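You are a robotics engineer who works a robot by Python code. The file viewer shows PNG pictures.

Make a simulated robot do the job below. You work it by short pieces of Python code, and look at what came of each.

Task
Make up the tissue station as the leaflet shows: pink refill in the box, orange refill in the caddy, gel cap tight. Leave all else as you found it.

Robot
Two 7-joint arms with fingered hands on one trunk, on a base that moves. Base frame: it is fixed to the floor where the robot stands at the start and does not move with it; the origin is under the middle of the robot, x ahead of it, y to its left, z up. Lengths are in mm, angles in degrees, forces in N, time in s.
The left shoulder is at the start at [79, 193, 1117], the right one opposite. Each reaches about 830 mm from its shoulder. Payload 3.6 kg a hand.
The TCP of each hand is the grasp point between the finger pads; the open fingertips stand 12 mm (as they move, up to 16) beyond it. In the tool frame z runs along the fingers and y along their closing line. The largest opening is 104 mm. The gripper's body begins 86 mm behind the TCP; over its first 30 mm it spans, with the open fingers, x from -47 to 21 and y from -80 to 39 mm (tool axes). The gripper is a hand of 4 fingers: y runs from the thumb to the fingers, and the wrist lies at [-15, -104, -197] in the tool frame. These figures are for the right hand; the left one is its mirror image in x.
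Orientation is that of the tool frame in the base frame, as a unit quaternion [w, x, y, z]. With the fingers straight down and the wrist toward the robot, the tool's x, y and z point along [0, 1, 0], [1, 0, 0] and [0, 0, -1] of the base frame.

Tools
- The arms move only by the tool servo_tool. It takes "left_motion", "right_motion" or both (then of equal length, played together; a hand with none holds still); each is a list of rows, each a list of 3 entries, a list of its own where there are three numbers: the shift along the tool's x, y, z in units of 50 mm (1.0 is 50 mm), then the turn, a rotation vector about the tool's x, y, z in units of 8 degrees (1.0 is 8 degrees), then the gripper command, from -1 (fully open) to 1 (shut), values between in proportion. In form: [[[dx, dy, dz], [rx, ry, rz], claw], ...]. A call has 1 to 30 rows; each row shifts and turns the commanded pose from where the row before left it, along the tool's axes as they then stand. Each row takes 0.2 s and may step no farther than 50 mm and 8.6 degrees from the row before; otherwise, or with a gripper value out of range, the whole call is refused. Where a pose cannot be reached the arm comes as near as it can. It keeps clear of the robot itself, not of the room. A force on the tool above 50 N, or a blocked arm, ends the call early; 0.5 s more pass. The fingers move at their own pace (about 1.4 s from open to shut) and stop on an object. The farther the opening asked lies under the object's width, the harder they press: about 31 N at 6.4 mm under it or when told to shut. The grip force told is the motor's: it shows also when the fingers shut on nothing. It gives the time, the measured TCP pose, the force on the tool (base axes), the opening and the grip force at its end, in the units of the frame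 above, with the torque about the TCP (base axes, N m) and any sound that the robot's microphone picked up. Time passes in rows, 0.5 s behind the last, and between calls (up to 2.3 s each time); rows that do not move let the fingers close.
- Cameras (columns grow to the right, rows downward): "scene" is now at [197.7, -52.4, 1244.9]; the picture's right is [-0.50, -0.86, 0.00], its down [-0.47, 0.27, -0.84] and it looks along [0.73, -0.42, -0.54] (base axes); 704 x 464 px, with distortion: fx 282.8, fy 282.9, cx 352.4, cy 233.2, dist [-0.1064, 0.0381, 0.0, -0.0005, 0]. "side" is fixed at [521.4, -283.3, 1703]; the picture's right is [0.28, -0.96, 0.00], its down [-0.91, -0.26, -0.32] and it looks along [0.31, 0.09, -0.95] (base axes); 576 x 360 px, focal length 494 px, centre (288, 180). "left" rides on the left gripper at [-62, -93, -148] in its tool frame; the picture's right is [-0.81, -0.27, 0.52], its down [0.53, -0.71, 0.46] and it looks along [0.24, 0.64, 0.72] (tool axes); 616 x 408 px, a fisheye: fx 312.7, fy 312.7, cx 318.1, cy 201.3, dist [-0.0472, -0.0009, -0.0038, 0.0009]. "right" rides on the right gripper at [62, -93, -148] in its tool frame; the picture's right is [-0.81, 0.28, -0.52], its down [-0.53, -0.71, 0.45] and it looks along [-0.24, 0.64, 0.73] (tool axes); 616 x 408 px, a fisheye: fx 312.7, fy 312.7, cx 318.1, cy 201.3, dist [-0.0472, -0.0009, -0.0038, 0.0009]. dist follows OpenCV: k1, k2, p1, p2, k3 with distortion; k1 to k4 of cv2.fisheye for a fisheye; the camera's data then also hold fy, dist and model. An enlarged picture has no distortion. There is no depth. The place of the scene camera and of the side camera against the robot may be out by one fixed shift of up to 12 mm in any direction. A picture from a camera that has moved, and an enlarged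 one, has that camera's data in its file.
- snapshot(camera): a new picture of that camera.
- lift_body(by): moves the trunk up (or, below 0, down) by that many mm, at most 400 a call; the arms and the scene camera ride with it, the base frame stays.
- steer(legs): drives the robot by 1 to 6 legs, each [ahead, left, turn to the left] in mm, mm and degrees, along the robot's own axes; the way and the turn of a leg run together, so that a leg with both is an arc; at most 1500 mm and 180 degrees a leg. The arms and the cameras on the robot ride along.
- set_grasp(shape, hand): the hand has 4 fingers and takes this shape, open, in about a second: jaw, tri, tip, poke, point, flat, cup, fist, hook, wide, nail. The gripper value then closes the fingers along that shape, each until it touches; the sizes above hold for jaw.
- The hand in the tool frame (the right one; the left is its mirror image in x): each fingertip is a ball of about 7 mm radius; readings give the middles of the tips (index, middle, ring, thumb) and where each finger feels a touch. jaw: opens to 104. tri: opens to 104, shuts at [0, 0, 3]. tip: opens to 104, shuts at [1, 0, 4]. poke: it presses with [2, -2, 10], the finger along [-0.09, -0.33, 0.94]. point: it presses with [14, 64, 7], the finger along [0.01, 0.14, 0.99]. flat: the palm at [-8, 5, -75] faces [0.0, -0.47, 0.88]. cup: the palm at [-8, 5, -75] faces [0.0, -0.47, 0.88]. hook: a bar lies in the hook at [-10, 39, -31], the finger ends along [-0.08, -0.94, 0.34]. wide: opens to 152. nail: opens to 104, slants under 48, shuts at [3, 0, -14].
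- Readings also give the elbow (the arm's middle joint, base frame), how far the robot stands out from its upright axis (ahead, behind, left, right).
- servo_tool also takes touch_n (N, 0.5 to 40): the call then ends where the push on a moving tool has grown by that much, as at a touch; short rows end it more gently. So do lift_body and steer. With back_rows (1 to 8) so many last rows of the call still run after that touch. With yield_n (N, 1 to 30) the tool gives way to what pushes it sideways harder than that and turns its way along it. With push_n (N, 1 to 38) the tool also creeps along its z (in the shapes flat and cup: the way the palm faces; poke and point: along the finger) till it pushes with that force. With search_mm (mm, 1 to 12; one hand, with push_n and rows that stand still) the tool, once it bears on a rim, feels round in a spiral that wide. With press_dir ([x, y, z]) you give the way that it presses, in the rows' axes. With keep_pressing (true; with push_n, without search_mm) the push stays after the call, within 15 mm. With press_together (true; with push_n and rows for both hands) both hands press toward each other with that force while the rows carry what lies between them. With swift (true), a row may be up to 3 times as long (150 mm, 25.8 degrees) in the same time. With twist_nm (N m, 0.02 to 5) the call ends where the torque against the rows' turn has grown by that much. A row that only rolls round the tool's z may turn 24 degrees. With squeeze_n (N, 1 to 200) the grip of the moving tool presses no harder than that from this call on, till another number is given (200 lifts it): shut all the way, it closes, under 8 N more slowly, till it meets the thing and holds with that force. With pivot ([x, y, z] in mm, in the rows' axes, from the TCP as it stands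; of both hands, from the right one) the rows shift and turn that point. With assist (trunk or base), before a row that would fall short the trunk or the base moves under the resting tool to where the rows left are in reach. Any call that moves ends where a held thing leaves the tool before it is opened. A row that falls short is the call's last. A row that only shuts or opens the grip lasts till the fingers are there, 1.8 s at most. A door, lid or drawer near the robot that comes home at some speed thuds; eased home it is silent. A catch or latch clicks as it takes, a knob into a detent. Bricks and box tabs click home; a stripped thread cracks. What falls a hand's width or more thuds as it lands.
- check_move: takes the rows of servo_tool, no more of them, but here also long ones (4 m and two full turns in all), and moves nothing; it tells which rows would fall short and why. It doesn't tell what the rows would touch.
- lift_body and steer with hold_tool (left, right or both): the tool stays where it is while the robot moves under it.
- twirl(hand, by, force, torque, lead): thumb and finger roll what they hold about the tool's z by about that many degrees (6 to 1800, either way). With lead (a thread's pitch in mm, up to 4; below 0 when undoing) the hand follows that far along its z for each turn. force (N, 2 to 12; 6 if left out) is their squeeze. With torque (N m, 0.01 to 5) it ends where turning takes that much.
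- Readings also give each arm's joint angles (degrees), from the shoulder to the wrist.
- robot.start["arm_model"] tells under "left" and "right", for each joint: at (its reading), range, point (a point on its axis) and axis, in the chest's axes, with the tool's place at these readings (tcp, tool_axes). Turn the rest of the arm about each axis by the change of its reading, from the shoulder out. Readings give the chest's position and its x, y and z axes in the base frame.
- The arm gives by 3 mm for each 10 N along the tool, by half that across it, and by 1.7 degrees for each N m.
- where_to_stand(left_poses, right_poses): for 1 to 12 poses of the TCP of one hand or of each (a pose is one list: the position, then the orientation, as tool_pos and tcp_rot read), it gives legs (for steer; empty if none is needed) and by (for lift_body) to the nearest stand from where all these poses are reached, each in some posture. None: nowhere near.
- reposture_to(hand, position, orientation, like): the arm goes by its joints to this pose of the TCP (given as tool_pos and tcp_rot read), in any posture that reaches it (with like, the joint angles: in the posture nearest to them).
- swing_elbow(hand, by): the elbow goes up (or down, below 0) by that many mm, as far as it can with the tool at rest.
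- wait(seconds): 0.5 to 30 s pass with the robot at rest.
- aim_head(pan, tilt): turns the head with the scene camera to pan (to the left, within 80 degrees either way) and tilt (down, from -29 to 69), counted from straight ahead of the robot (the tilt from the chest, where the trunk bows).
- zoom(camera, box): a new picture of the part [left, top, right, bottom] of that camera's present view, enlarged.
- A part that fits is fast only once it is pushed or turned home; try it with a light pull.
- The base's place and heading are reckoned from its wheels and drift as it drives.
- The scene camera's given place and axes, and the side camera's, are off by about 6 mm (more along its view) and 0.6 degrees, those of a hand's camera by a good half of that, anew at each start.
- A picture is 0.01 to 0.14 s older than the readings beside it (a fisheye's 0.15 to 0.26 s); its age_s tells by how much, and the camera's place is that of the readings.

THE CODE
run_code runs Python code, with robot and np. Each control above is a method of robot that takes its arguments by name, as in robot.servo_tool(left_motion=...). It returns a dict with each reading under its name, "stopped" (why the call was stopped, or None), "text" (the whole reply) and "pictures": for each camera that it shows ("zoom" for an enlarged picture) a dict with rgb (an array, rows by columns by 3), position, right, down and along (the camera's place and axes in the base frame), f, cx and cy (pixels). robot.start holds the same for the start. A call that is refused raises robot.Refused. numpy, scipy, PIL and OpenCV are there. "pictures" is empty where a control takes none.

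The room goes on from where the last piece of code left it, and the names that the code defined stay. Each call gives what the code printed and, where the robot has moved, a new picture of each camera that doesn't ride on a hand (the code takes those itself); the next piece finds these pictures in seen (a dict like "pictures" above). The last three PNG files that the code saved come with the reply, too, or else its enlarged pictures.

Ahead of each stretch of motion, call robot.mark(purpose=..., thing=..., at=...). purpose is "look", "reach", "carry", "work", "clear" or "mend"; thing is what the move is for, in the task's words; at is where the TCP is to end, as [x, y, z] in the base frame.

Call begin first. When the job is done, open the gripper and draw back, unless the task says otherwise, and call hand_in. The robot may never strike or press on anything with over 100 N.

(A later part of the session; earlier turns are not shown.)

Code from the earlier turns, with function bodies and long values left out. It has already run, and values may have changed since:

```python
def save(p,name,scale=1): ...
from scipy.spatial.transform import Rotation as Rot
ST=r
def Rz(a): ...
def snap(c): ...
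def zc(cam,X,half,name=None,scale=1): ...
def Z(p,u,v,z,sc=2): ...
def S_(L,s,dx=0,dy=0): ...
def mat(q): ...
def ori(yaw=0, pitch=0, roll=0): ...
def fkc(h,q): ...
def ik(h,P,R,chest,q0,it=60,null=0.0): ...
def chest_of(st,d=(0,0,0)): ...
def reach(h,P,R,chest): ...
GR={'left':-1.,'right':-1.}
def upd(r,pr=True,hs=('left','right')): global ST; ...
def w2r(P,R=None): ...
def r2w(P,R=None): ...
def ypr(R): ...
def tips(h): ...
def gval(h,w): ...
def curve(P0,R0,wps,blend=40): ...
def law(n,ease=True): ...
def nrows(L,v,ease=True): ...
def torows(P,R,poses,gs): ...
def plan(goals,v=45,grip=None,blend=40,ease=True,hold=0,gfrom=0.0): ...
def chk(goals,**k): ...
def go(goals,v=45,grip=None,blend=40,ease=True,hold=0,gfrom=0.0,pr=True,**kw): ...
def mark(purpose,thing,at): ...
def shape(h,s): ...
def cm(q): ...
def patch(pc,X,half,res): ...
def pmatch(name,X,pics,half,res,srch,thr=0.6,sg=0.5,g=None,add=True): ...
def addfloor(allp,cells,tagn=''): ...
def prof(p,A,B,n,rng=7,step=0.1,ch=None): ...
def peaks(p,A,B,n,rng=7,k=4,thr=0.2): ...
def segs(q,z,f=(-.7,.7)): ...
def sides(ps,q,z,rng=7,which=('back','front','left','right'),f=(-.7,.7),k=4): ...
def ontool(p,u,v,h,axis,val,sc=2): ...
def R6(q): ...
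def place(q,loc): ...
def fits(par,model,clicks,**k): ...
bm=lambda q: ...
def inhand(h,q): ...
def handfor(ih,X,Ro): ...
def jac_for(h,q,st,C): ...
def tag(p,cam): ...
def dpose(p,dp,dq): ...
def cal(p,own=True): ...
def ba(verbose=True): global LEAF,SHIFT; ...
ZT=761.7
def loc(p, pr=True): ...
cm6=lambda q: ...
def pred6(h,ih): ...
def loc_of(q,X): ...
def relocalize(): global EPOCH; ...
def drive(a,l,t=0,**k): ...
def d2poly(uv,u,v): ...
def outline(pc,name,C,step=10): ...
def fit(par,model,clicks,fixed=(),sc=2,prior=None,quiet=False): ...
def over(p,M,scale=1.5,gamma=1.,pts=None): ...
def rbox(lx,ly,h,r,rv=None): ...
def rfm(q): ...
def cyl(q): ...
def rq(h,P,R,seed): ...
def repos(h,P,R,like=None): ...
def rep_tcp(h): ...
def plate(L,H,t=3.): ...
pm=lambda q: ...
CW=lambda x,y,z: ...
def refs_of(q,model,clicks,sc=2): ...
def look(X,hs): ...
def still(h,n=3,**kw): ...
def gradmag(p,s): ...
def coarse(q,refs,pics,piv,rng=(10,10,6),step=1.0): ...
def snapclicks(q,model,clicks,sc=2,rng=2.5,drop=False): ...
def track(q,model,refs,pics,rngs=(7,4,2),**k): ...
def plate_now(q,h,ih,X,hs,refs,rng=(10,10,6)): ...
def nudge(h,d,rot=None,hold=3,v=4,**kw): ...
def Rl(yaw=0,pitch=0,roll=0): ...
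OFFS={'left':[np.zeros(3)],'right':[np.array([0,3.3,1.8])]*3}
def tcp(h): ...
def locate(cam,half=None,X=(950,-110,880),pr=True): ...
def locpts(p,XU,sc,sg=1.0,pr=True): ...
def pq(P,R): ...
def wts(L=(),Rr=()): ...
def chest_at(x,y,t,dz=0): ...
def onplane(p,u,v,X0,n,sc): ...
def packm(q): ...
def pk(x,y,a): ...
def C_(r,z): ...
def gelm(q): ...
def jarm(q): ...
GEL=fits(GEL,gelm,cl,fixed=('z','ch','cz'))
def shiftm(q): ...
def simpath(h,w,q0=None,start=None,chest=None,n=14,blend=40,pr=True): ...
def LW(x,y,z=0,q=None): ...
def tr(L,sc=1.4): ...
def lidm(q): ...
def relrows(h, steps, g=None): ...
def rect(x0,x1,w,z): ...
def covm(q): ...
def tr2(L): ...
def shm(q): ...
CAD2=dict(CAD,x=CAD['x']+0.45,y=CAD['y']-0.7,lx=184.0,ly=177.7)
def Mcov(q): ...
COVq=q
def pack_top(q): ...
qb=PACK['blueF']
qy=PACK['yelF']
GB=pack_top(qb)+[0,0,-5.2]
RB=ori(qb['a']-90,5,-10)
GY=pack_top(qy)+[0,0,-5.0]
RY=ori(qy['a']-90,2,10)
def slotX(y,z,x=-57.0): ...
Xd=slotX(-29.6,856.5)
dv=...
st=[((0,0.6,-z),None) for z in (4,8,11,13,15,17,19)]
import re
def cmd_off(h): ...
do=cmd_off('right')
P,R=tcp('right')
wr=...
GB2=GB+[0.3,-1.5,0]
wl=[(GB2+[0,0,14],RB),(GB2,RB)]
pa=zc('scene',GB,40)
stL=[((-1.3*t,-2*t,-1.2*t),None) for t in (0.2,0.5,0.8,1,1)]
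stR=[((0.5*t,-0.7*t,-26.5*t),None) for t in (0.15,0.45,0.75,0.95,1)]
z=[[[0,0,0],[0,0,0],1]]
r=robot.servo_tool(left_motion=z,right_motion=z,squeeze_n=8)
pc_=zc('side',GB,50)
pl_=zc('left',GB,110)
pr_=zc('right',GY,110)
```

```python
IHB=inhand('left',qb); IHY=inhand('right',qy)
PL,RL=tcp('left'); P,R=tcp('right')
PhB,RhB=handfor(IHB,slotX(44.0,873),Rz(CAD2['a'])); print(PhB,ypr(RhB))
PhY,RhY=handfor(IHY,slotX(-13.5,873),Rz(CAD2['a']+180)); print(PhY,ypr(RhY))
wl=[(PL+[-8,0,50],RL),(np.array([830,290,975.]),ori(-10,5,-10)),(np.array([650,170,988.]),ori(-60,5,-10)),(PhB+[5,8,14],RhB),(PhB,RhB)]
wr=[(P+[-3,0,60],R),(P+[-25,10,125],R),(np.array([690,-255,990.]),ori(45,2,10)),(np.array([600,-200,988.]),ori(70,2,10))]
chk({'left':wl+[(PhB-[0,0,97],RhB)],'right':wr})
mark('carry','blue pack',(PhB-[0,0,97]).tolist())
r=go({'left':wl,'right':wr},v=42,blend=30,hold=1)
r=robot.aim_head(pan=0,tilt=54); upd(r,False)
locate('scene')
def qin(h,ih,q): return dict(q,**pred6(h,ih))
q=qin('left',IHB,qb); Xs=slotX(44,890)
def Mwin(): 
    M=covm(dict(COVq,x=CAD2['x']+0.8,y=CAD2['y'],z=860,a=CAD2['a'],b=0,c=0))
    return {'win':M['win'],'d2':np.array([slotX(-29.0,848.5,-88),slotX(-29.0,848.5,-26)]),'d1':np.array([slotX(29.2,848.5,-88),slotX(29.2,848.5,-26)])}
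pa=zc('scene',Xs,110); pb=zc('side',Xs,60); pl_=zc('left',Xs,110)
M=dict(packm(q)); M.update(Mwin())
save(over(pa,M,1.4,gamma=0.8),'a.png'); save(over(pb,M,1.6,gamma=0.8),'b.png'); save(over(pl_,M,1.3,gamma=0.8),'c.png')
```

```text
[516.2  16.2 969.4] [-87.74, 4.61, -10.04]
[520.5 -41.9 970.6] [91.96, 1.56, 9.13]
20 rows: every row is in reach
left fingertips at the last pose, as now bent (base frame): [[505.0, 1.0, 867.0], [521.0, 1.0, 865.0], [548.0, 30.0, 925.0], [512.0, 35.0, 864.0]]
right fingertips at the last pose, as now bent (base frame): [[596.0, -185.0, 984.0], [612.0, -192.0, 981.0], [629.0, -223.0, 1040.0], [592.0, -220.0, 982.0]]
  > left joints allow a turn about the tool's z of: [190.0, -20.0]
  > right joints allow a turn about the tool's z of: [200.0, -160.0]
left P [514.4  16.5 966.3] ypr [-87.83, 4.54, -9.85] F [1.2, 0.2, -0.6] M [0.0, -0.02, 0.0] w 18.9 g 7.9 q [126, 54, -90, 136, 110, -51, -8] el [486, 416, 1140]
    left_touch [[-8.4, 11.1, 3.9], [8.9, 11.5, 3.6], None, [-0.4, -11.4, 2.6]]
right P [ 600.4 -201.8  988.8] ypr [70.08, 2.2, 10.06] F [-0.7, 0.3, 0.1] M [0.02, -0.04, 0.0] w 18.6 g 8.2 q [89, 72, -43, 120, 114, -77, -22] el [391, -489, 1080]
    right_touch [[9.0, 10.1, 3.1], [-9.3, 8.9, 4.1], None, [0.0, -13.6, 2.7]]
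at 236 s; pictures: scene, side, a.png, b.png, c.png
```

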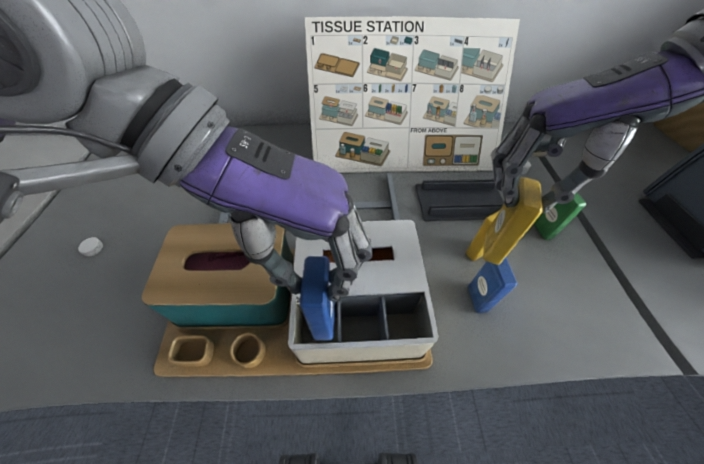

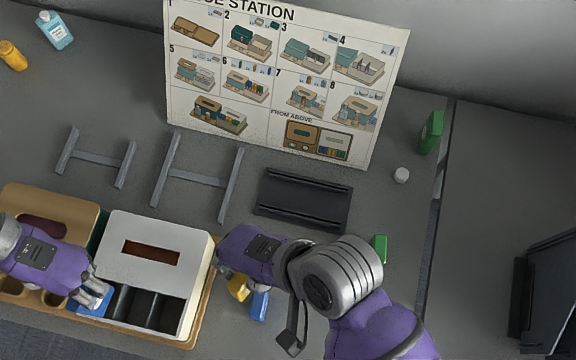

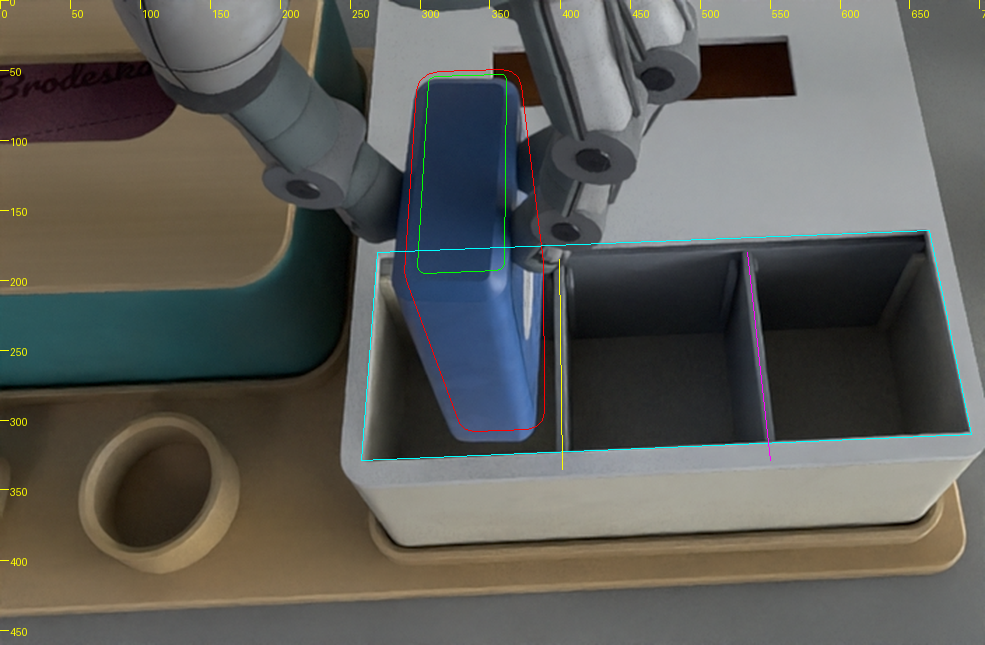

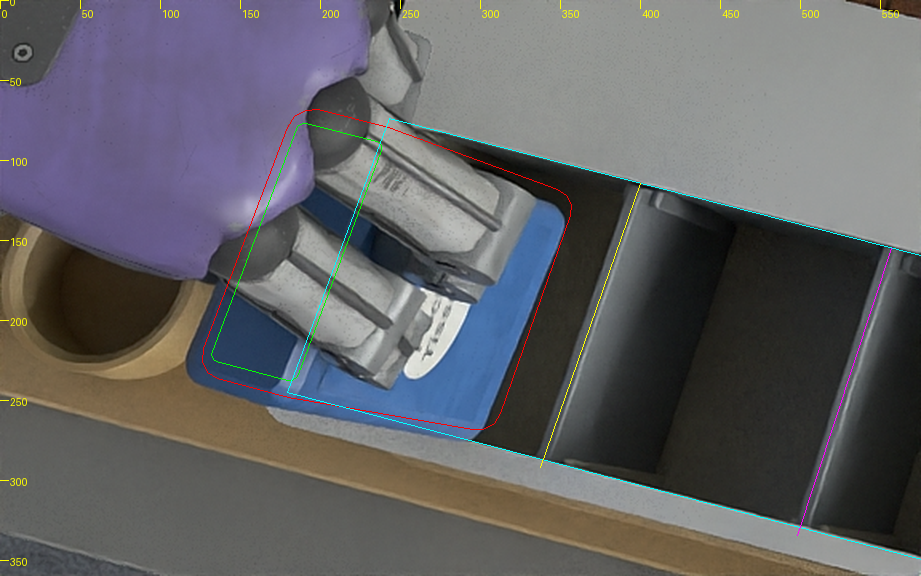

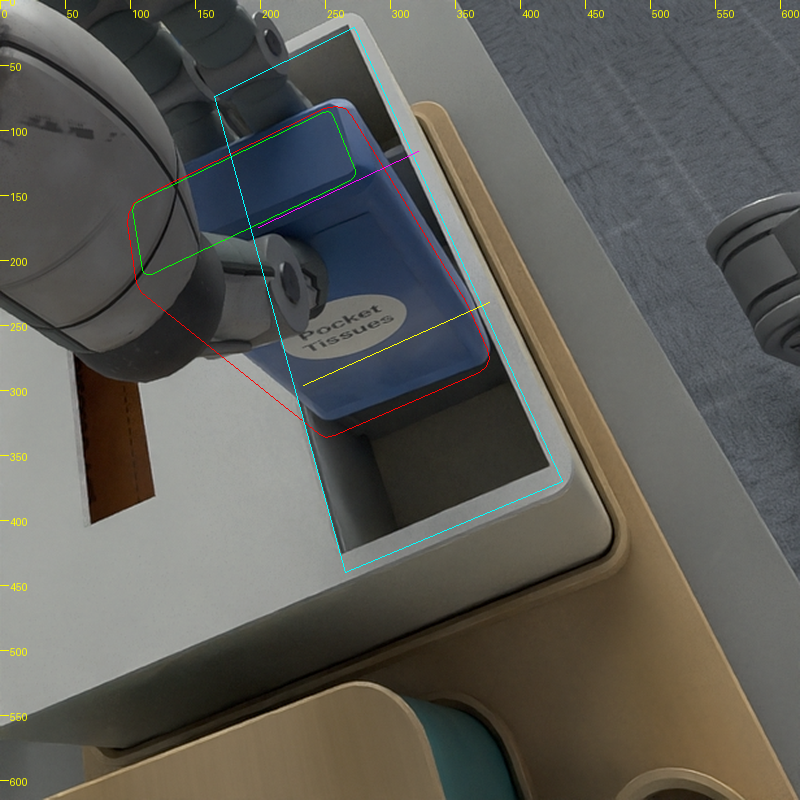

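```python
print(GR, OFFS)
print(tcp('left'), tcp('right'))
print(IHB, qb, IHY, qy)
```

```text
{'left': 1, 'right': 1} {'left': [array([1. , 0.9, 1.6])], 'right': [array([-0.2,  0.8,  2.8])]}
(array([514.6,  16.6, 966.6]), array([[ 1. ,  0. , -0.2],
       [ 0. , -1. , -0.1],
       [-0.2,  0.1, -1. ]])) (array([ 600.7, -202.2,  988.8]), array([[-0.9,  0.3, -0.2],
       [ 0.3,  0.9,  0.1],
       [ 0.2,  0. , -1. ]]))
(array([19.5, -7.4, 94.2]), array([[ 1. , -0. , -0.2],
       [ 0. , -1. ,  0.1],
       [-0.2, -0.1, -1. ]])) {'x': 943.0843991789558, 'y': 342.4278122222254, 'z': 761.7, 'a': 96.79609875365468, 'L': 51, 't': 23, 'h': 104, 'ch': 3} (array([-16.1,  -2.3,  96.2]), array([[ 1. ,  0. ,  0.2],
       [-0. , -1. ,  0. ],
       [ 0.2, -0. , -1. ]])) {'x': 858.8049481879384, 'y': -392.70326736004216, 'z': 761.7, 'a': 87.36394045945988, 'L': 50.74635749475971, 't': 22.666775322490786, 'h': 104.04317999846702, 'ch': 2.8408431433261296}
at 236 s; pictures: none, as the robot has not moved
```

```python
np.set_printoptions(precision=2,suppress=True)
q=qin('left',IHB,qb); print(q)
pa=zc('scene',slotX(44,890),45); pb=zc('side',slotX(44,900),50)
M=dict(packm(q),**Mwin())
save(over(pa,M,1.5),'a.png'); save(over(pb,M,2),'b.png')
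```

```text
{'x': np.float64(517.9197270615679), 'y': np.float64(16.34170483845178), 'z': np.float64(870.2157336659085), 'a': np.float64(2.1405421334345203), 'L': 51, 't': 23, 'h': 104, 'ch': 3, 'b': np.float64(-0.2923518941909299), 'c': np.float64(-0.036572162918111335)}
at 236 s; pictures: a.png, b.png
```

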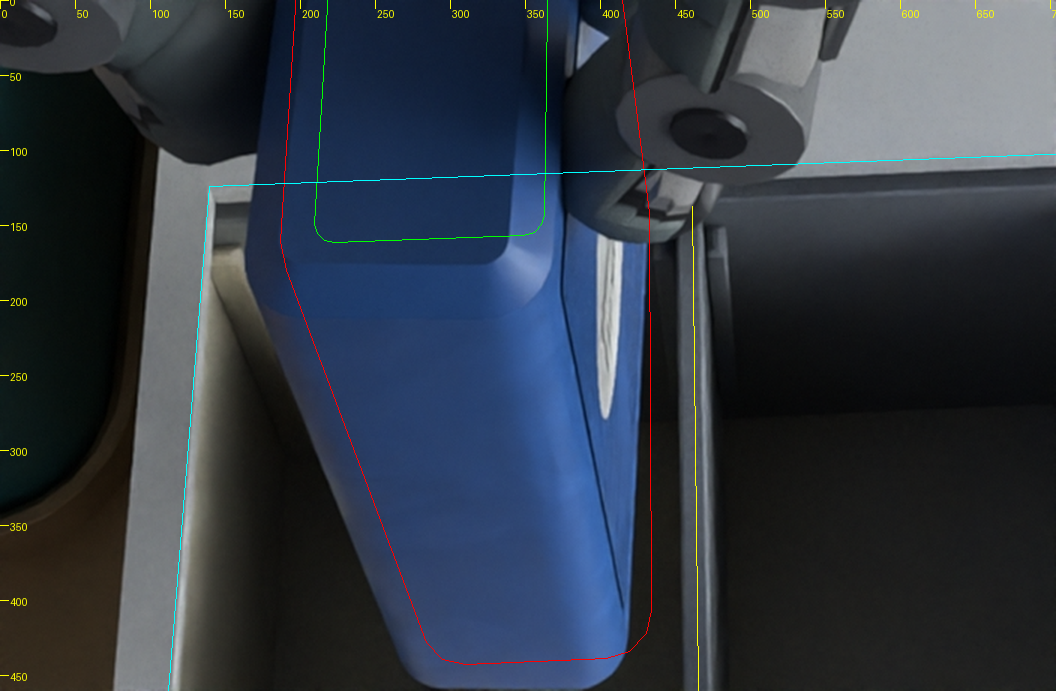

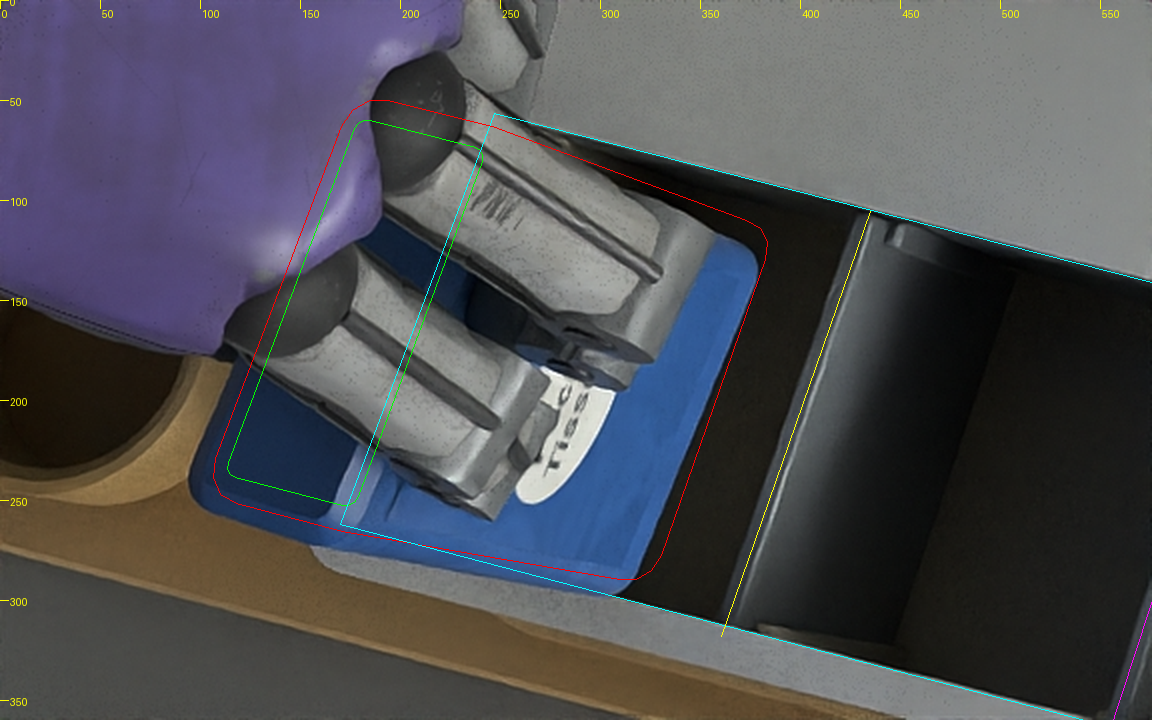

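```python
cl=[(pa,'H',S_([(255,100),(246,240),(290,385),(350,535),(400,655),(470,688),(550,688),(629,620),(640,420)],1.5)),
    (pa,'top',S_([(330,264),(450,264),(516,100),(511,200)],1.5)),
    (pb,'H',S_([(190,478),(215,402),(260,528),(450,566),(560,588),(680,478),(720,373),(750,295),(735,241)],2))]
qf=fits(q,packm,cl,fixed=('L','t','h','ch'),prior=dict(b=(q['b'],1.5),c=(q['c'],1.5),z=(q['z'],2)))
print(loc_of(CAD2,[qf['x'],qf['y'],qf['z']]))
M=dict(packm(qf),**Mwin())
save(over(pa,M,1.5),'a.png'); save(over(pb,M,2),'b.png')
```

```text
x=515.04(0.1) y=17.49(0.1) z=870.36(0.2) a=-0.46(0.2) b=0.17(0.1) c=-0.26(0.0) | res rms 1.14 max 5.3
[-60.89  45.69 870.36]
at 236 s; pictures: a.png, b.png
```

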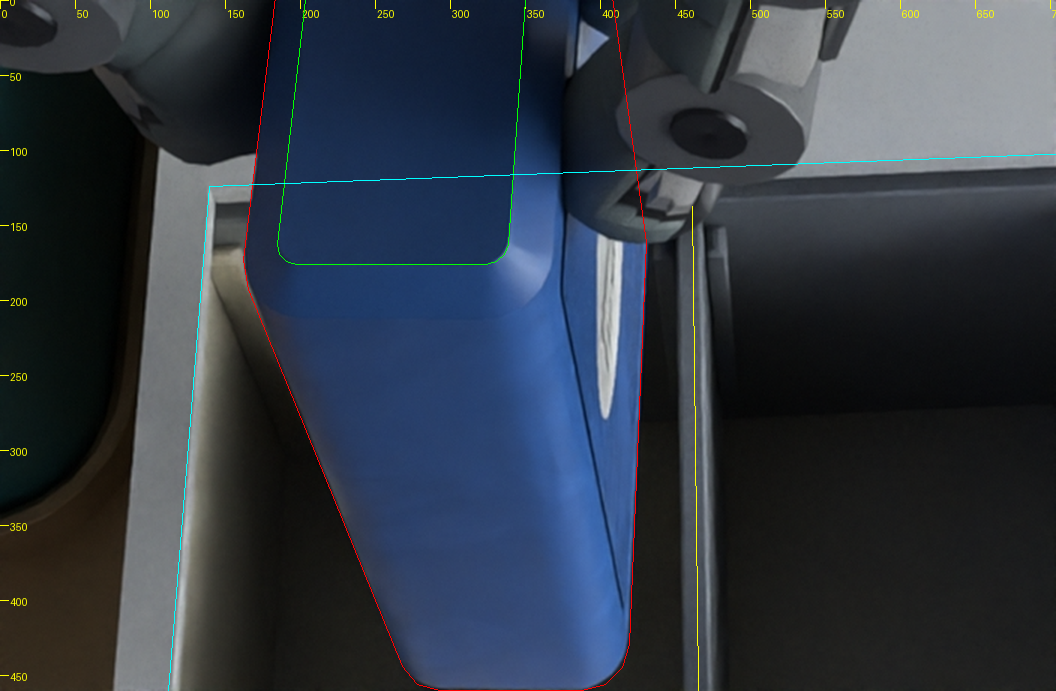

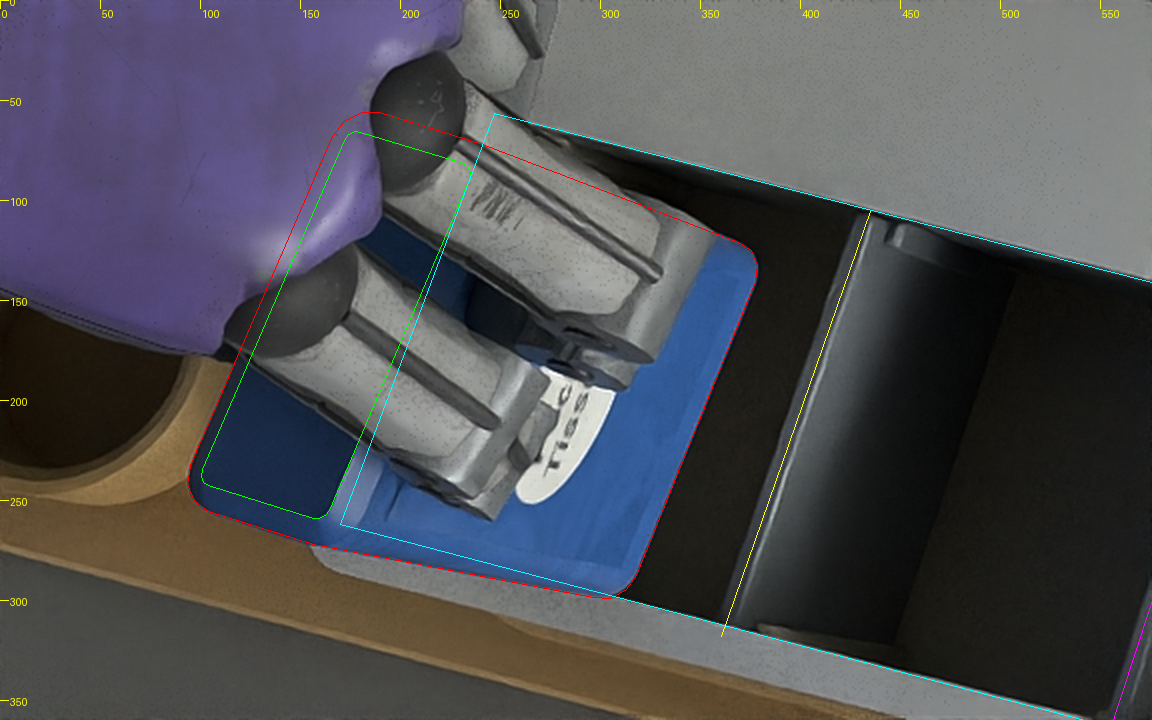

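```python
IHB=inhand('left',qf); 
d=slotX(43.7,870.36)-[qf['x'],qf['y'],qf['z']]; Q=Rz(2.5); print(d)
P,R=tcp('left'); mark('carry','blue pack',P+d+[0,0,-95])
zs=[-1,-4,-8,-13]+list(np.arange(-18,-94,-5.))+[-95,-96.5,-98]
steps=[(d*0.6+[0,0,zs[0]],Rz(1.5))]+[(d+[0,0,z],Q) for z in zs[1:]]
print(len(steps))
r=robot.servo_tool(left_motion=relrows('left',steps),touch_n=3); upd(r,True,['left'])
print(qin('left',IHB,qb))
```

```text
[ 3.96 -1.85  0.  ]
23
STOPPED: stopped in row 23 (left hand): the force on the tool changed by as much as was asked; the commanded pose now lies on the row's line, as far along as the tool got
  > left joints allow a turn about the tool's z of: [190.0, -20.0]
  > stopped in row 23 (left hand): the force on the tool changed by as much as was asked; the commanded pose now lies on the row's line, as far along as the tool got
left P [517.23  15.25 871.4 ] ypr [-85.3, 4.55, -9.84] F [0.4, 0.4, 0.7] M [0.03, -0.02, -0.01] w 18.7 g 8.0 q [114, 53, -99, 134, 91, -42, -7] el [486, 418, 1095]
    left_touch [[-8.8, 10.7, 2.6], [8.0, 10.9, 2.9], None, [0.1, -11.6, 2.9]]
{'x': np.float64(517.4313008489171), 'y': np.float64(16.252277972635135), 'z': np.float64(775.1584399158558), 'a': np.float64(1.946260811206627), 'L': 51, 't': 23, 'h': 104, 'ch': 3, 'b': np.float64(0.26581131181329576), 'c': np.float64(-0.17337716115736287)}
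at 241 s; pictures: scene, side
```

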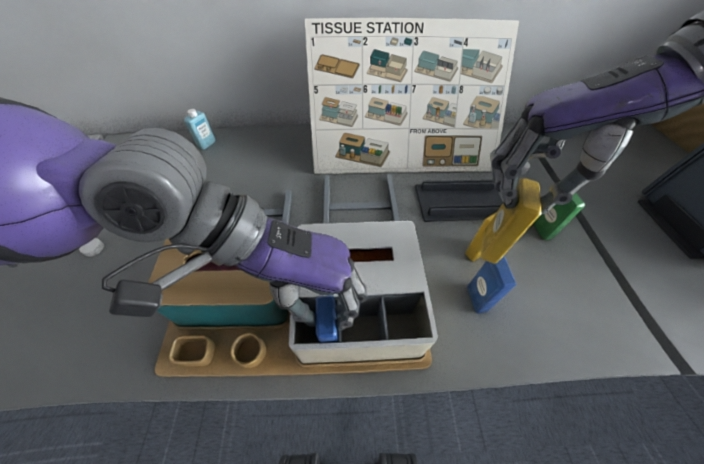

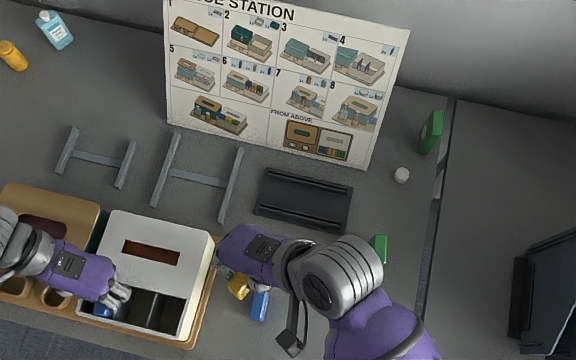

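```python
print(ST['left_fingertips'],ST['right_fingertips'])
P,R=tcp('left'); PL=np.array([560,250,1010.]); RL=ori(-45,12,0)
wl=[(P+[0,0,45],R),(P+[10,70,100],ori(-78,6,-7)),(PL,RL)]
simpath('left',wl,n=5)
RhY=handfor(IHY,slotX(-14,872),Rz(2.09)@(Rz(180) if False else np.eye(3)))
for k in (0,180): 
    Ph_,Rh_=handfor(IHY,slotX(-14,872),Rz(2.09+k)); print(k,Ph_,ypr(Rh_))
print(qin('right',IHY,qy))
```

```text
[[-9.4, 15.9, 3.5], [9.2, 15.6, 3.7], [24.6, -3.8, -66.4], [-0.4, -17.6, 2.9]] [[9.1, 13.9, 2.9], [-8.1, 13.4, 2.8], [-25.3, -3.4, -66.0], [-0.2, -19.7, 3.4]]
[517  15 871] True q [114, 53, -99, 134, 92, -42, -8] el [488, 416, 1097] wr [556, 138, 1054]
[520  34 931] True q [121, 59, -93, 137, 102, -47, -8] el [468, 435, 1126] wr [552, 158, 1114]
[528  87 968] True q [125, 72, -89, 140, 110, -51, -12] el [402, 473, 1136] wr [537, 217, 1150]
[538 141 985] True q [127, 86, -87, 142, 111, -52, -14] el [331, 493, 1134] wr [514, 272, 1165]
[549 196 997] True q [129, 98, -85, 141, 111, -53, -15] el [267, 497, 1128] wr [491, 320, 1174]
[ 560  250 1010] True q [130, 107, -84, 139, 111, -53, -15] el [218, 491, 1121] wr [469, 362, 1181]
0 [521.71 -41.64 969.6 ] [-88.03, 1.56, 9.13]
180 [520.48 -42.4  969.6 ] [91.97, 1.56, 9.13]
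{'x': np.float64(599.8894133027027), 'y': np.float64(-200.05330692781817), 'z': np.float64(891.2231035195846), 'a': np.float64(160.2307690014176), 'L': 50.74635749475971, 't': 22.666775322490786, 'h': 104.04317999846702, 'ch': 2.8408431433261296, 'b': np.float64(-1.1932180118611322), 'c': np.float64(-0.8198474368780705)}
at 241 s; pictures: none, as the robot has not moved
```

```python
P,R=tcp('left'); PL=np.array([690,350,985.]); RL=ori(-35,15,0)
wl=[(P+[0,0,45],R),(P+[25,70,95],ori(-78,6,-7)),(PL,RL)]
simpath('left',wl,n=5)
mark('clear','blue pack',PL)
g=gval('left',36); r=robot.servo_tool(left_motion=[[[0,0,0],[0,0,0],g]]); GR['left']=g; upd(r,True,['left'])
Ph_,Rh_=handfor(IHY,slotX(-14,872),Rz(182.09))
pl=plan({'left':wl},v=45); n=len(pl['left_motion']); 
pr_=plan({'right':[(Ph_+[15,-40,14],ori(88,2,9)),(Ph_,Rh_)]},v=32)['right_motion']; print(n,len(pr_))
z=[[0,0,0],[0,0,0],GR['right']]; k=4
rr_=[z]*k+pr_; ll=pl['left_motion']; m=max(len(rr_),len(ll))
rr_+= [z]*(m-len(rr_)); ll+=[[[0,0,0],[0,0,0],g]]*(m-len(ll))
mark('carry','yellow pack',Ph_)
r=robot.servo_tool(left_motion=ll,right_motion=rr_); upd(r)
q=qin('right',IHY,qy); print(q)
pa=zc('scene',slotX(-14,890),55); pb=zc('side',slotX(0,900),55)
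M=dict(packm(q),**Mwin())
save(over(pa,M,1.5),'a.png'); save(over(pb,M,2),'b.png')
```

```text
[517  15 871] True q [114, 53, -99, 134, 92, -42, -8] el [488, 416, 1097] wr [556, 138, 1054]
[529  49 940] True q [122, 62, -92, 137, 105, -48, -10] el [453, 446, 1129] wr [555, 175, 1123]
[562 121 969] True q [124, 77, -88, 135, 112, -52, -18] el [380, 481, 1134] wr [556, 252, 1150]
[605 197 974] True q [124, 87, -88, 128, 113, -52, -24] el [325, 494, 1131] wr [560, 326, 1151]
[647 274 980] True q [124, 92, -88, 119, 114, -49, -27] el [296, 497, 1129] wr [565, 392, 1151]
[690 350 985] True q [124, 94, -89, 109, 113, -46, -28] el [289, 497, 1128] wr [574, 449, 1148]
  > left joints allow a turn about the tool's z of: [190.0, -20.0]
left P [517.23  15.25 871.1 ] ypr [-85.3, 4.55, -9.84] F [-1.6, -0.4, -0.1] M [0.01, -0.02, -0.01] w 34.7 g 0.1 q [114, 53, -99, 134, 91, -42, -7] el [486, 418, 1095]
    left_mean force [-0.01, 0.06, 0.62]
12 8
  > left joints allow a turn about the tool's z of: [160.0, -170.0]
  > right joints allow a turn about the tool's z of: [30.0, -180.0]
left P [691.14 349.4  986.  ] ypr [-34.91, 15.42, -0.0] F [-0.2, -1.1, 0.0] M [0.02, -0.02, 0.02] w 35.0 g 0.0 q [116, 94, -80, 109, 114, -46, -28] el [286, 500, 1123]
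right P [521.08 -43.45 969.7 ] ypr [91.65, 1.51, 9.04] F [0.2, -0.3, 0.2] M [0.03, 0.0, 0.04] w 18.5 g 8.1 q [97, 45, -54, 133, 103, -78, -5] el [501, -407, 1033]
    right_touch [[9.1, 9.3, 2.6], [-9.3, 8.7, 2.5], None, [0.0, -13.7, 3.0]]
{'x': np.float64(521.8511575781417), 'y': np.float64(-43.16501807922989), 'z': np.float64(872.1007678605615), 'a': np.float64(-178.22524435416753), 'L': 50.74635749475971, 't': 22.666775322490786, 'h': 104.04317999846702, 'ch': 2.8408431433261296, 'b': np.float64(0.08791419480069515), 'c': np.float64(0.05913634234910687)}
at 246 s; pictures: scene, side, a.png, b.png
```

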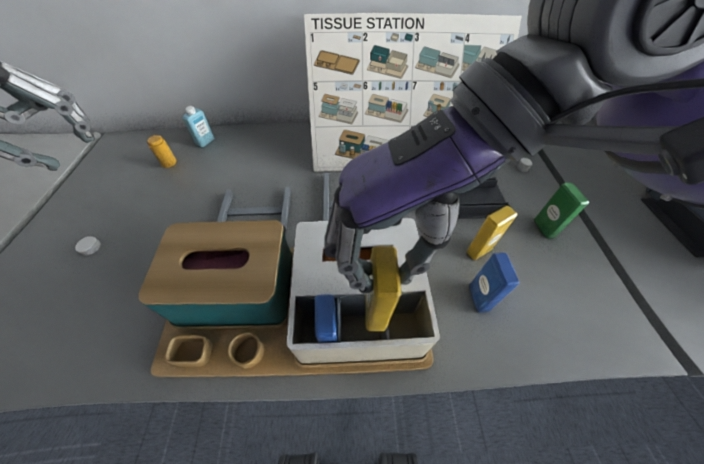

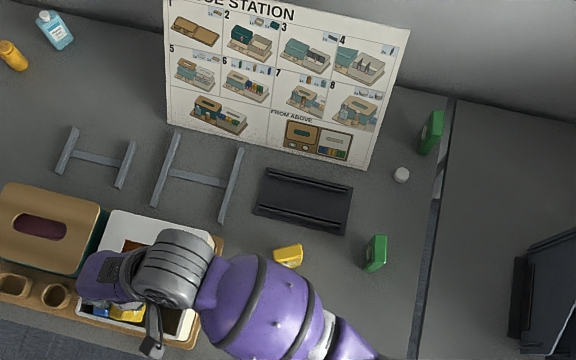

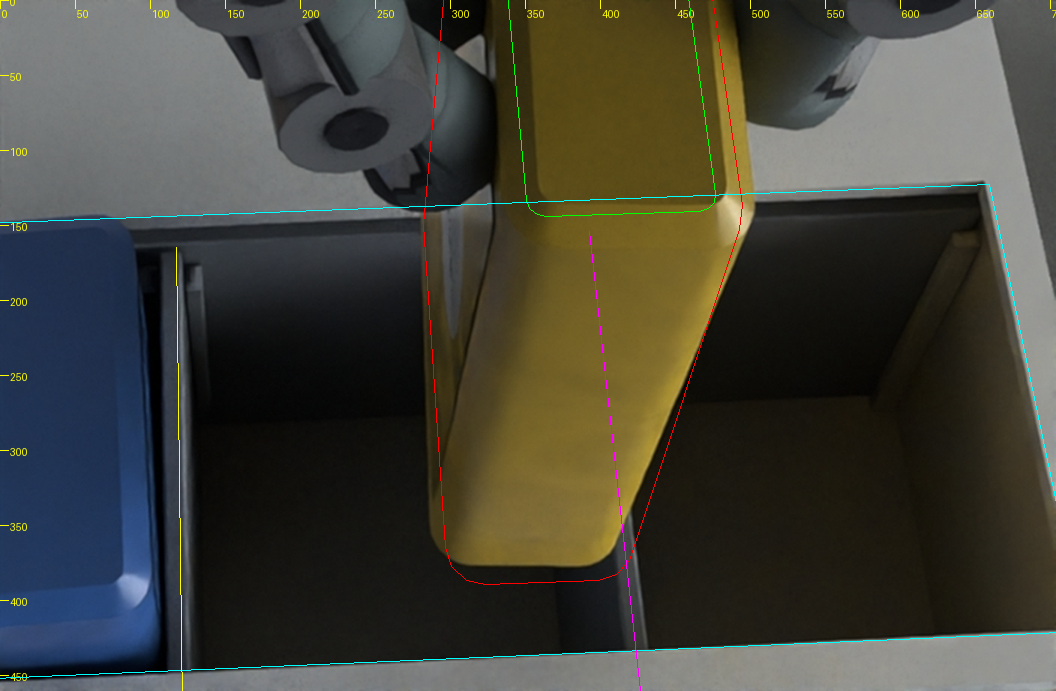

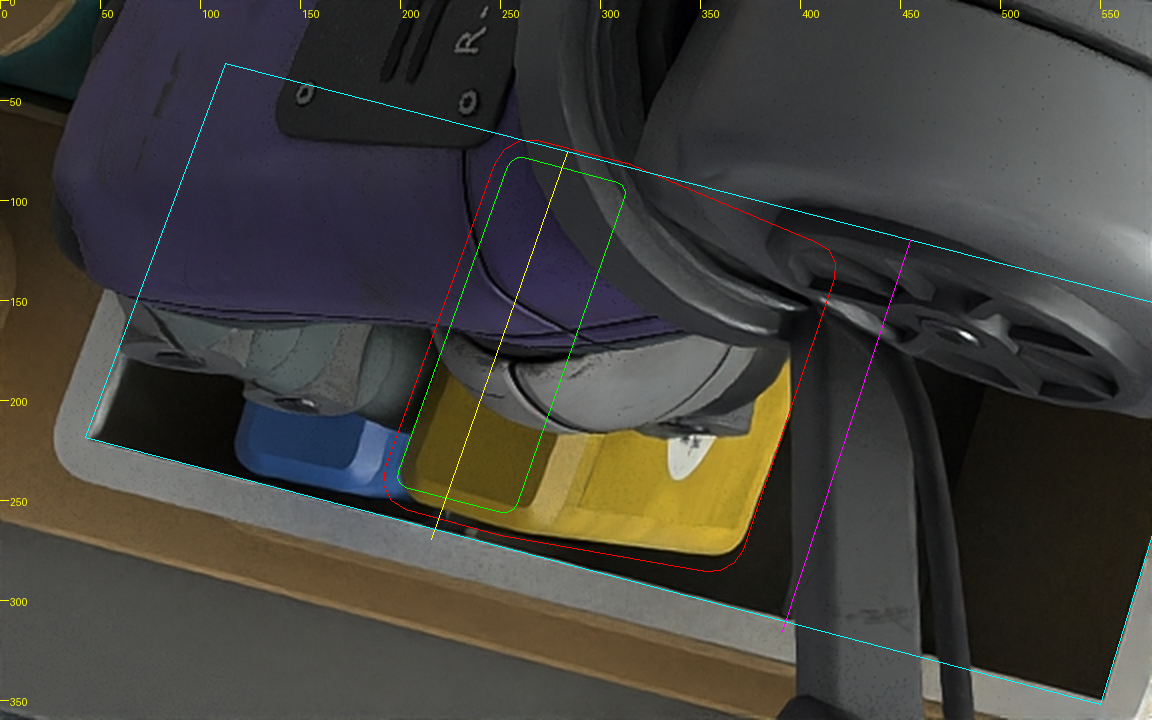

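```python
cl=[(pa,'H',S_([(422,240),(426,400),(430,520),(480,566),(570,566),(650,468),(700,345),(745,240),(750,150),(738,50)],1.5)),
    (pa,'top',S_([(580,199),(690,196),(533,100),(720,100)],1.5)),
    (pb,'H',S_([(405,470),(425,420),(445,510),(560,535),(680,551),(752,510),(780,430)],2)),
    (pb,'top',S_([(470,497),(545,460)],2))]
qf=fits(q,packm,cl,fixed=('L','t','h','ch'),prior=dict(b=(q['b'],2),c=(q['c'],2),z=(q['z'],1.5)))
print(loc_of(CAD2,[qf['x'],qf['y'],qf['z']]), loc_of(CAD2,np.array([qf['x'],qf['y'],qf['z']])+R6(qf)@[0,0,104]))
M=dict(packm(qf),**Mwin())
save(over(pa,M,1.5),'a.png'); save(over(pb,M,2),'b.png')
```

```text
x=524.01(0.1) y=-42.32(0.1) z=871.38(0.2) a=-180.20(0.3) b=0.34(0.1) c=-1.59(0.1) | res rms 1.40 max 3.5
[-54.1  -14.41 871.38] [-54.84 -17.27 975.34]
at 246 s; pictures: a.png, b.png
```

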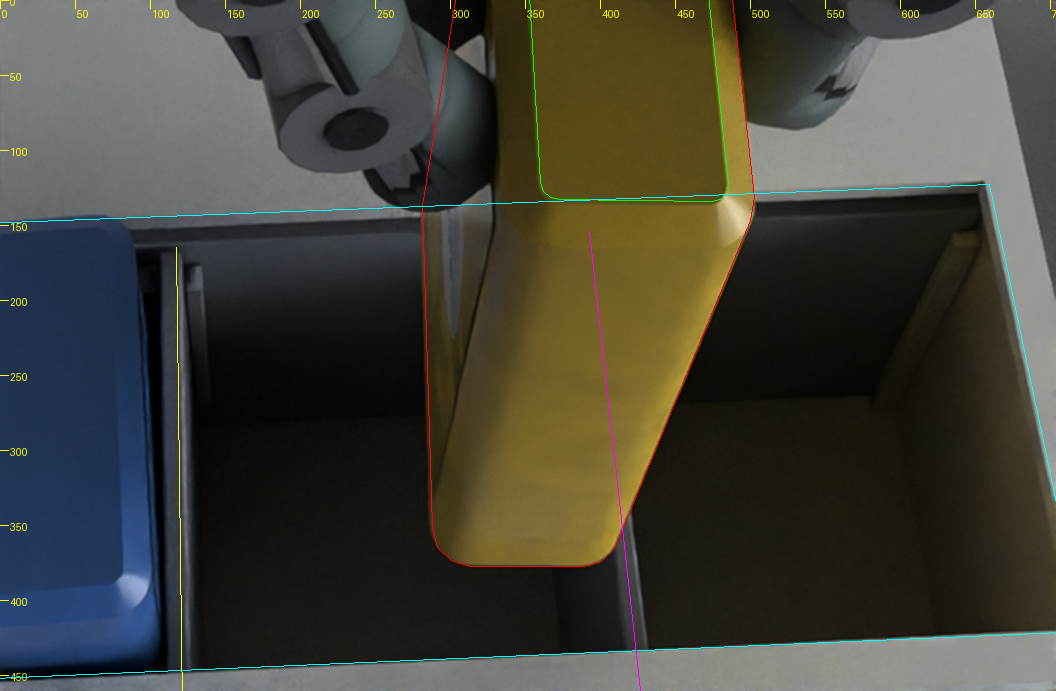

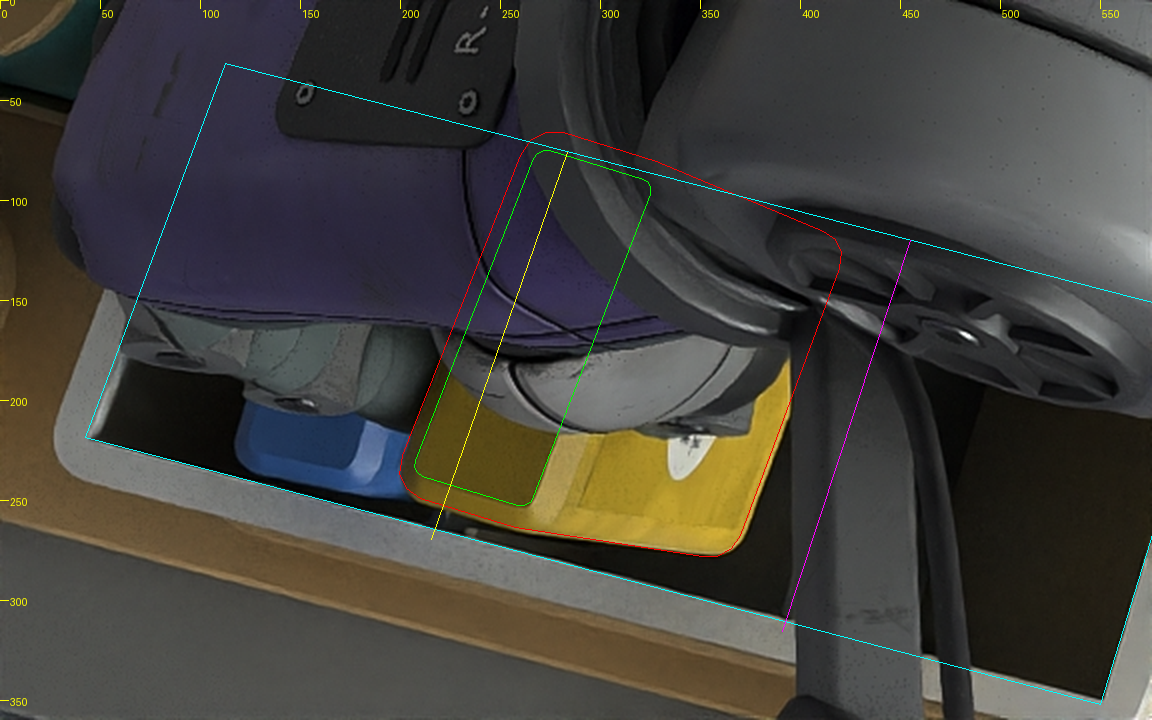

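```python
IHY=inhand('right',qf)
P,R=tcp('right'); Pt,Rt=handfor(IHY,slotX(-13.0,qf['z'],-57.2),Rz(181.6)); d=Pt-P; Qr=Rot.from_matrix(Rt@R.T); print(d,Qr.as_rotvec(degrees=True))
mark('carry','yellow pack',P+d+[0,0,-96])
zs=[-1,-4,-8,-13]+list(np.arange(-18,-94,-5.))+[-95.5,-97,-98.5,-100]
steps=[(d*0.6+[0,0,zs[0]],(Qr**0.6).as_matrix())]+[(d+[0,0,z],Qr.as_matrix()) for z in zs[1:]]
r=robot.servo_tool(right_motion=relrows('right',steps),touch_n=3); upd(r,True,['right'])
q=qin('right',IHY,qy); print(q, loc_of(CAD2,[q['x'],q['y'],q['z']]))
pa=zc('scene',slotX(0,870),55)
save(over(pa,dict(packm(q),**Mwin()),1.5),'a.png')
```

```text
[-2.6   3.95  0.01] [-1.59  0.32  1.79]
STOPPED: stopped in row 24 (right hand): the force on the tool changed by as much as was asked; the commanded pose now lies on the row's line, as far along as the tool got
  > right joints allow a turn about the tool's z of: [30.0, -190.0]
  > stopped in row 24 (right hand): the force on the tool changed by as much as was asked; the commanded pose now lies on the row's line, as far along as the tool got
right P [516.67 -38.15 873.6 ] ypr [93.75, -0.26, 9.65] F [0.9, 0.1, 0.1] M [0.03, 0.01, -0.02] w 18.6 g 7.8 q [85, 45, -62, 131, 90, -73, -14] el [483, -404, 989]
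    right_touch [[9.1, 9.2, 2.8], [-9.1, 9.4, 2.6], None, [-0.7, -14.0, 3.1]]
{'x': np.float64(518.7119569250073), 'y': np.float64(-40.01720851579222), 'z': np.float64(775.2688235230153), 'a': np.float64(-178.08996580905986), 'L': 50.74635749475971, 't': 22.666775322490786, 'h': 104.04317999846702, 'ch': 2.8408431433261296, 'b': np.float64(-0.20892234527182996), 'c': np.float64(0.19689164641853846)} [-59.31 -11.91 775.27]
at 251 s; pictures: scene, side, a.png
```

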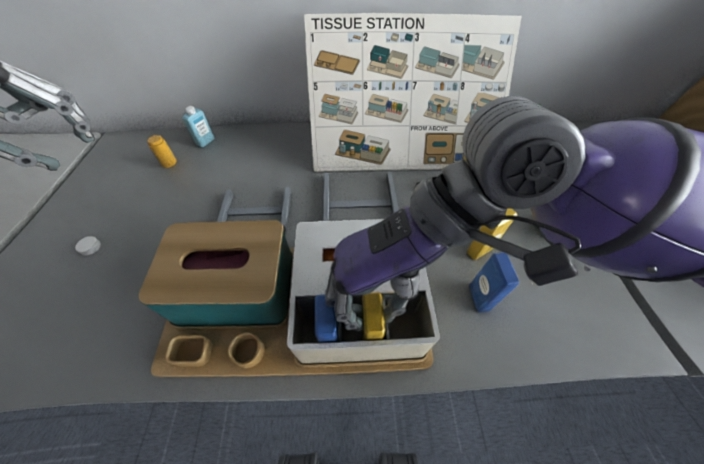

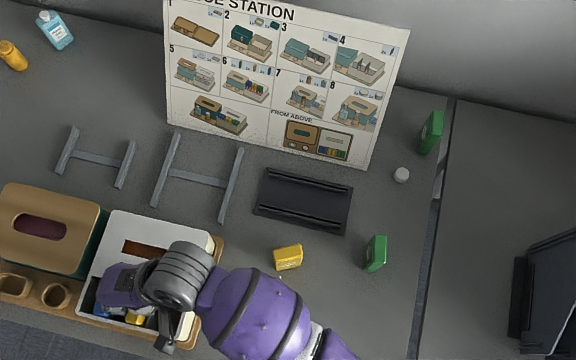

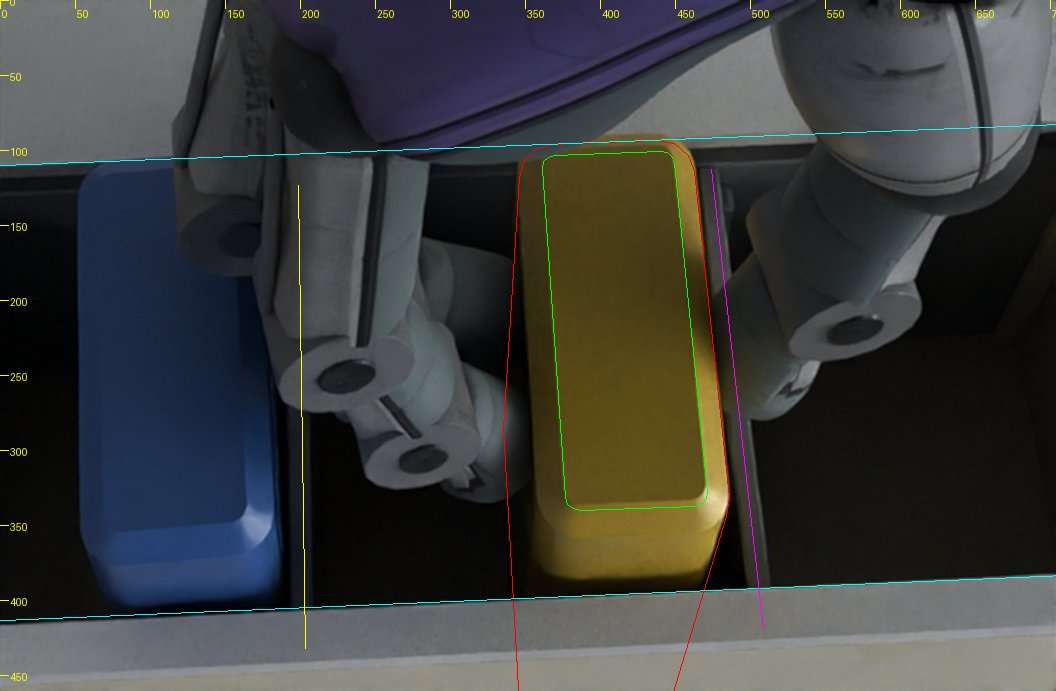

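```python
p=snap('scene'); ps=snap('side')
print([np.round(Z(p,u,v,ZT,1)) for u,v in [(110,133),(230,125),(290,124)]], [np.round(Z(ps,u,v,ZT,1)) for u,v in [(420,90),(445,97),(120,5)]])
print({k:ST[k] for k in ST if 'stands' in k or 'robot' in k or 'chest' in k})
print(GEL)
P,R=tcp('right'); PR=np.array([770,-420,985.]); RR=ori(12,3,-4)
wr=[(P+[0,-4,45],R),(P+[30,-80,95],ori(80,2,7)),(PR,RR)]
simpath('right',wr,n=6)
ch=chest_at(305,0,0)
print(reach('right',np.array([987.9,-451.5,860]),ori(7.5,2,-4),ch))
print(reach('left',np.array([1009,361,832.]),ori(-29.4,3,10),ch))
zg=zc('side',[1009,361,810],30); save(zg,'a.png',1.5)
zg2=zc('scene',[1009,361,810],30); save(over(zg2,gelm(GEL),1.3),'b.png')
```

```text
[array([1064.,  657.,  762.]), array([1083.,  316.,  762.]), array([1080.,  150.,  762.])] [array([1110., -421.,  762.]), array([1109., -476.,  762.]), array([1134.,  278.,  762.])]
{'robot x, y, heading': [202.6, -9.5, 0.1], 'stands out': [541.0, 273.0, 581.0, 469.0], 'chest position': [264.5, -8.9, 1128.4], 'chest axes': [[0.8522, 0.0002, -0.5232], [-0.0002, 1.0, 0.0], [0.5232, 0.0001, 0.8522]]}
{'x': 1008.9598413111615, 'y': 360.9074274194844, 'z': 761.7, 'a': 150.57094769603722, 'L': 45.73372386690257, 't': 29.612748782070224, 'h': 82.14037029519424, 'ch': 3, 'cz': 5, 'rc': 7.2893442652944715, 'rn': 9.377788529338822, 'ht': 95.04147114304723}
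[517 -38 874] True q [86, 45, -61, 131, 90, -74, -13] el [484, -404, 990] wr [571, -138, 1066]
[531 -79 943] True q [91, 53, -52, 134, 101, -76, -9] el [467, -439, 1031] wr [569, -188, 1134]
[ 570 -149  970] True q [90, 68, -44, 132, 106, -73, -11] el [409, -483, 1065] wr [571, -264, 1162]
[ 620 -217  974] True q [89, 76, -43, 125, 103, -70, -11] el [372, -500, 1085] wr [585, -322, 1168]
[ 670 -285  978] True q [89, 79, -43, 116, 97, -68, -8] el [358, -504, 1094] wr [602, -370, 1173]
[ 720 -352  981] True q [90, 78, -43, 106, 88, -68, -2] el [365, -503, 1092] wr [626, -411, 1176]
[ 770 -420  985] True q [94, 73, -44, 94, 77, -70, 3] el [388, -494, 1085] wr [658, -445, 1177]
(np.float64(47.73194693688561), array([ 88.33,  39.67, -19.1 ,  49.73,  49.26, -66.35, -22.94]), array([ 604.49, -384.25, 1006.08]))
(np.float64(50.750311049288925), array([ 86.8 ,  35.43, -26.43,  52.75,  57.55, -62.49, -38.42]), array([614.51, 362.99, 990.19]))
at 251 s; pictures: a.png, b.png
```

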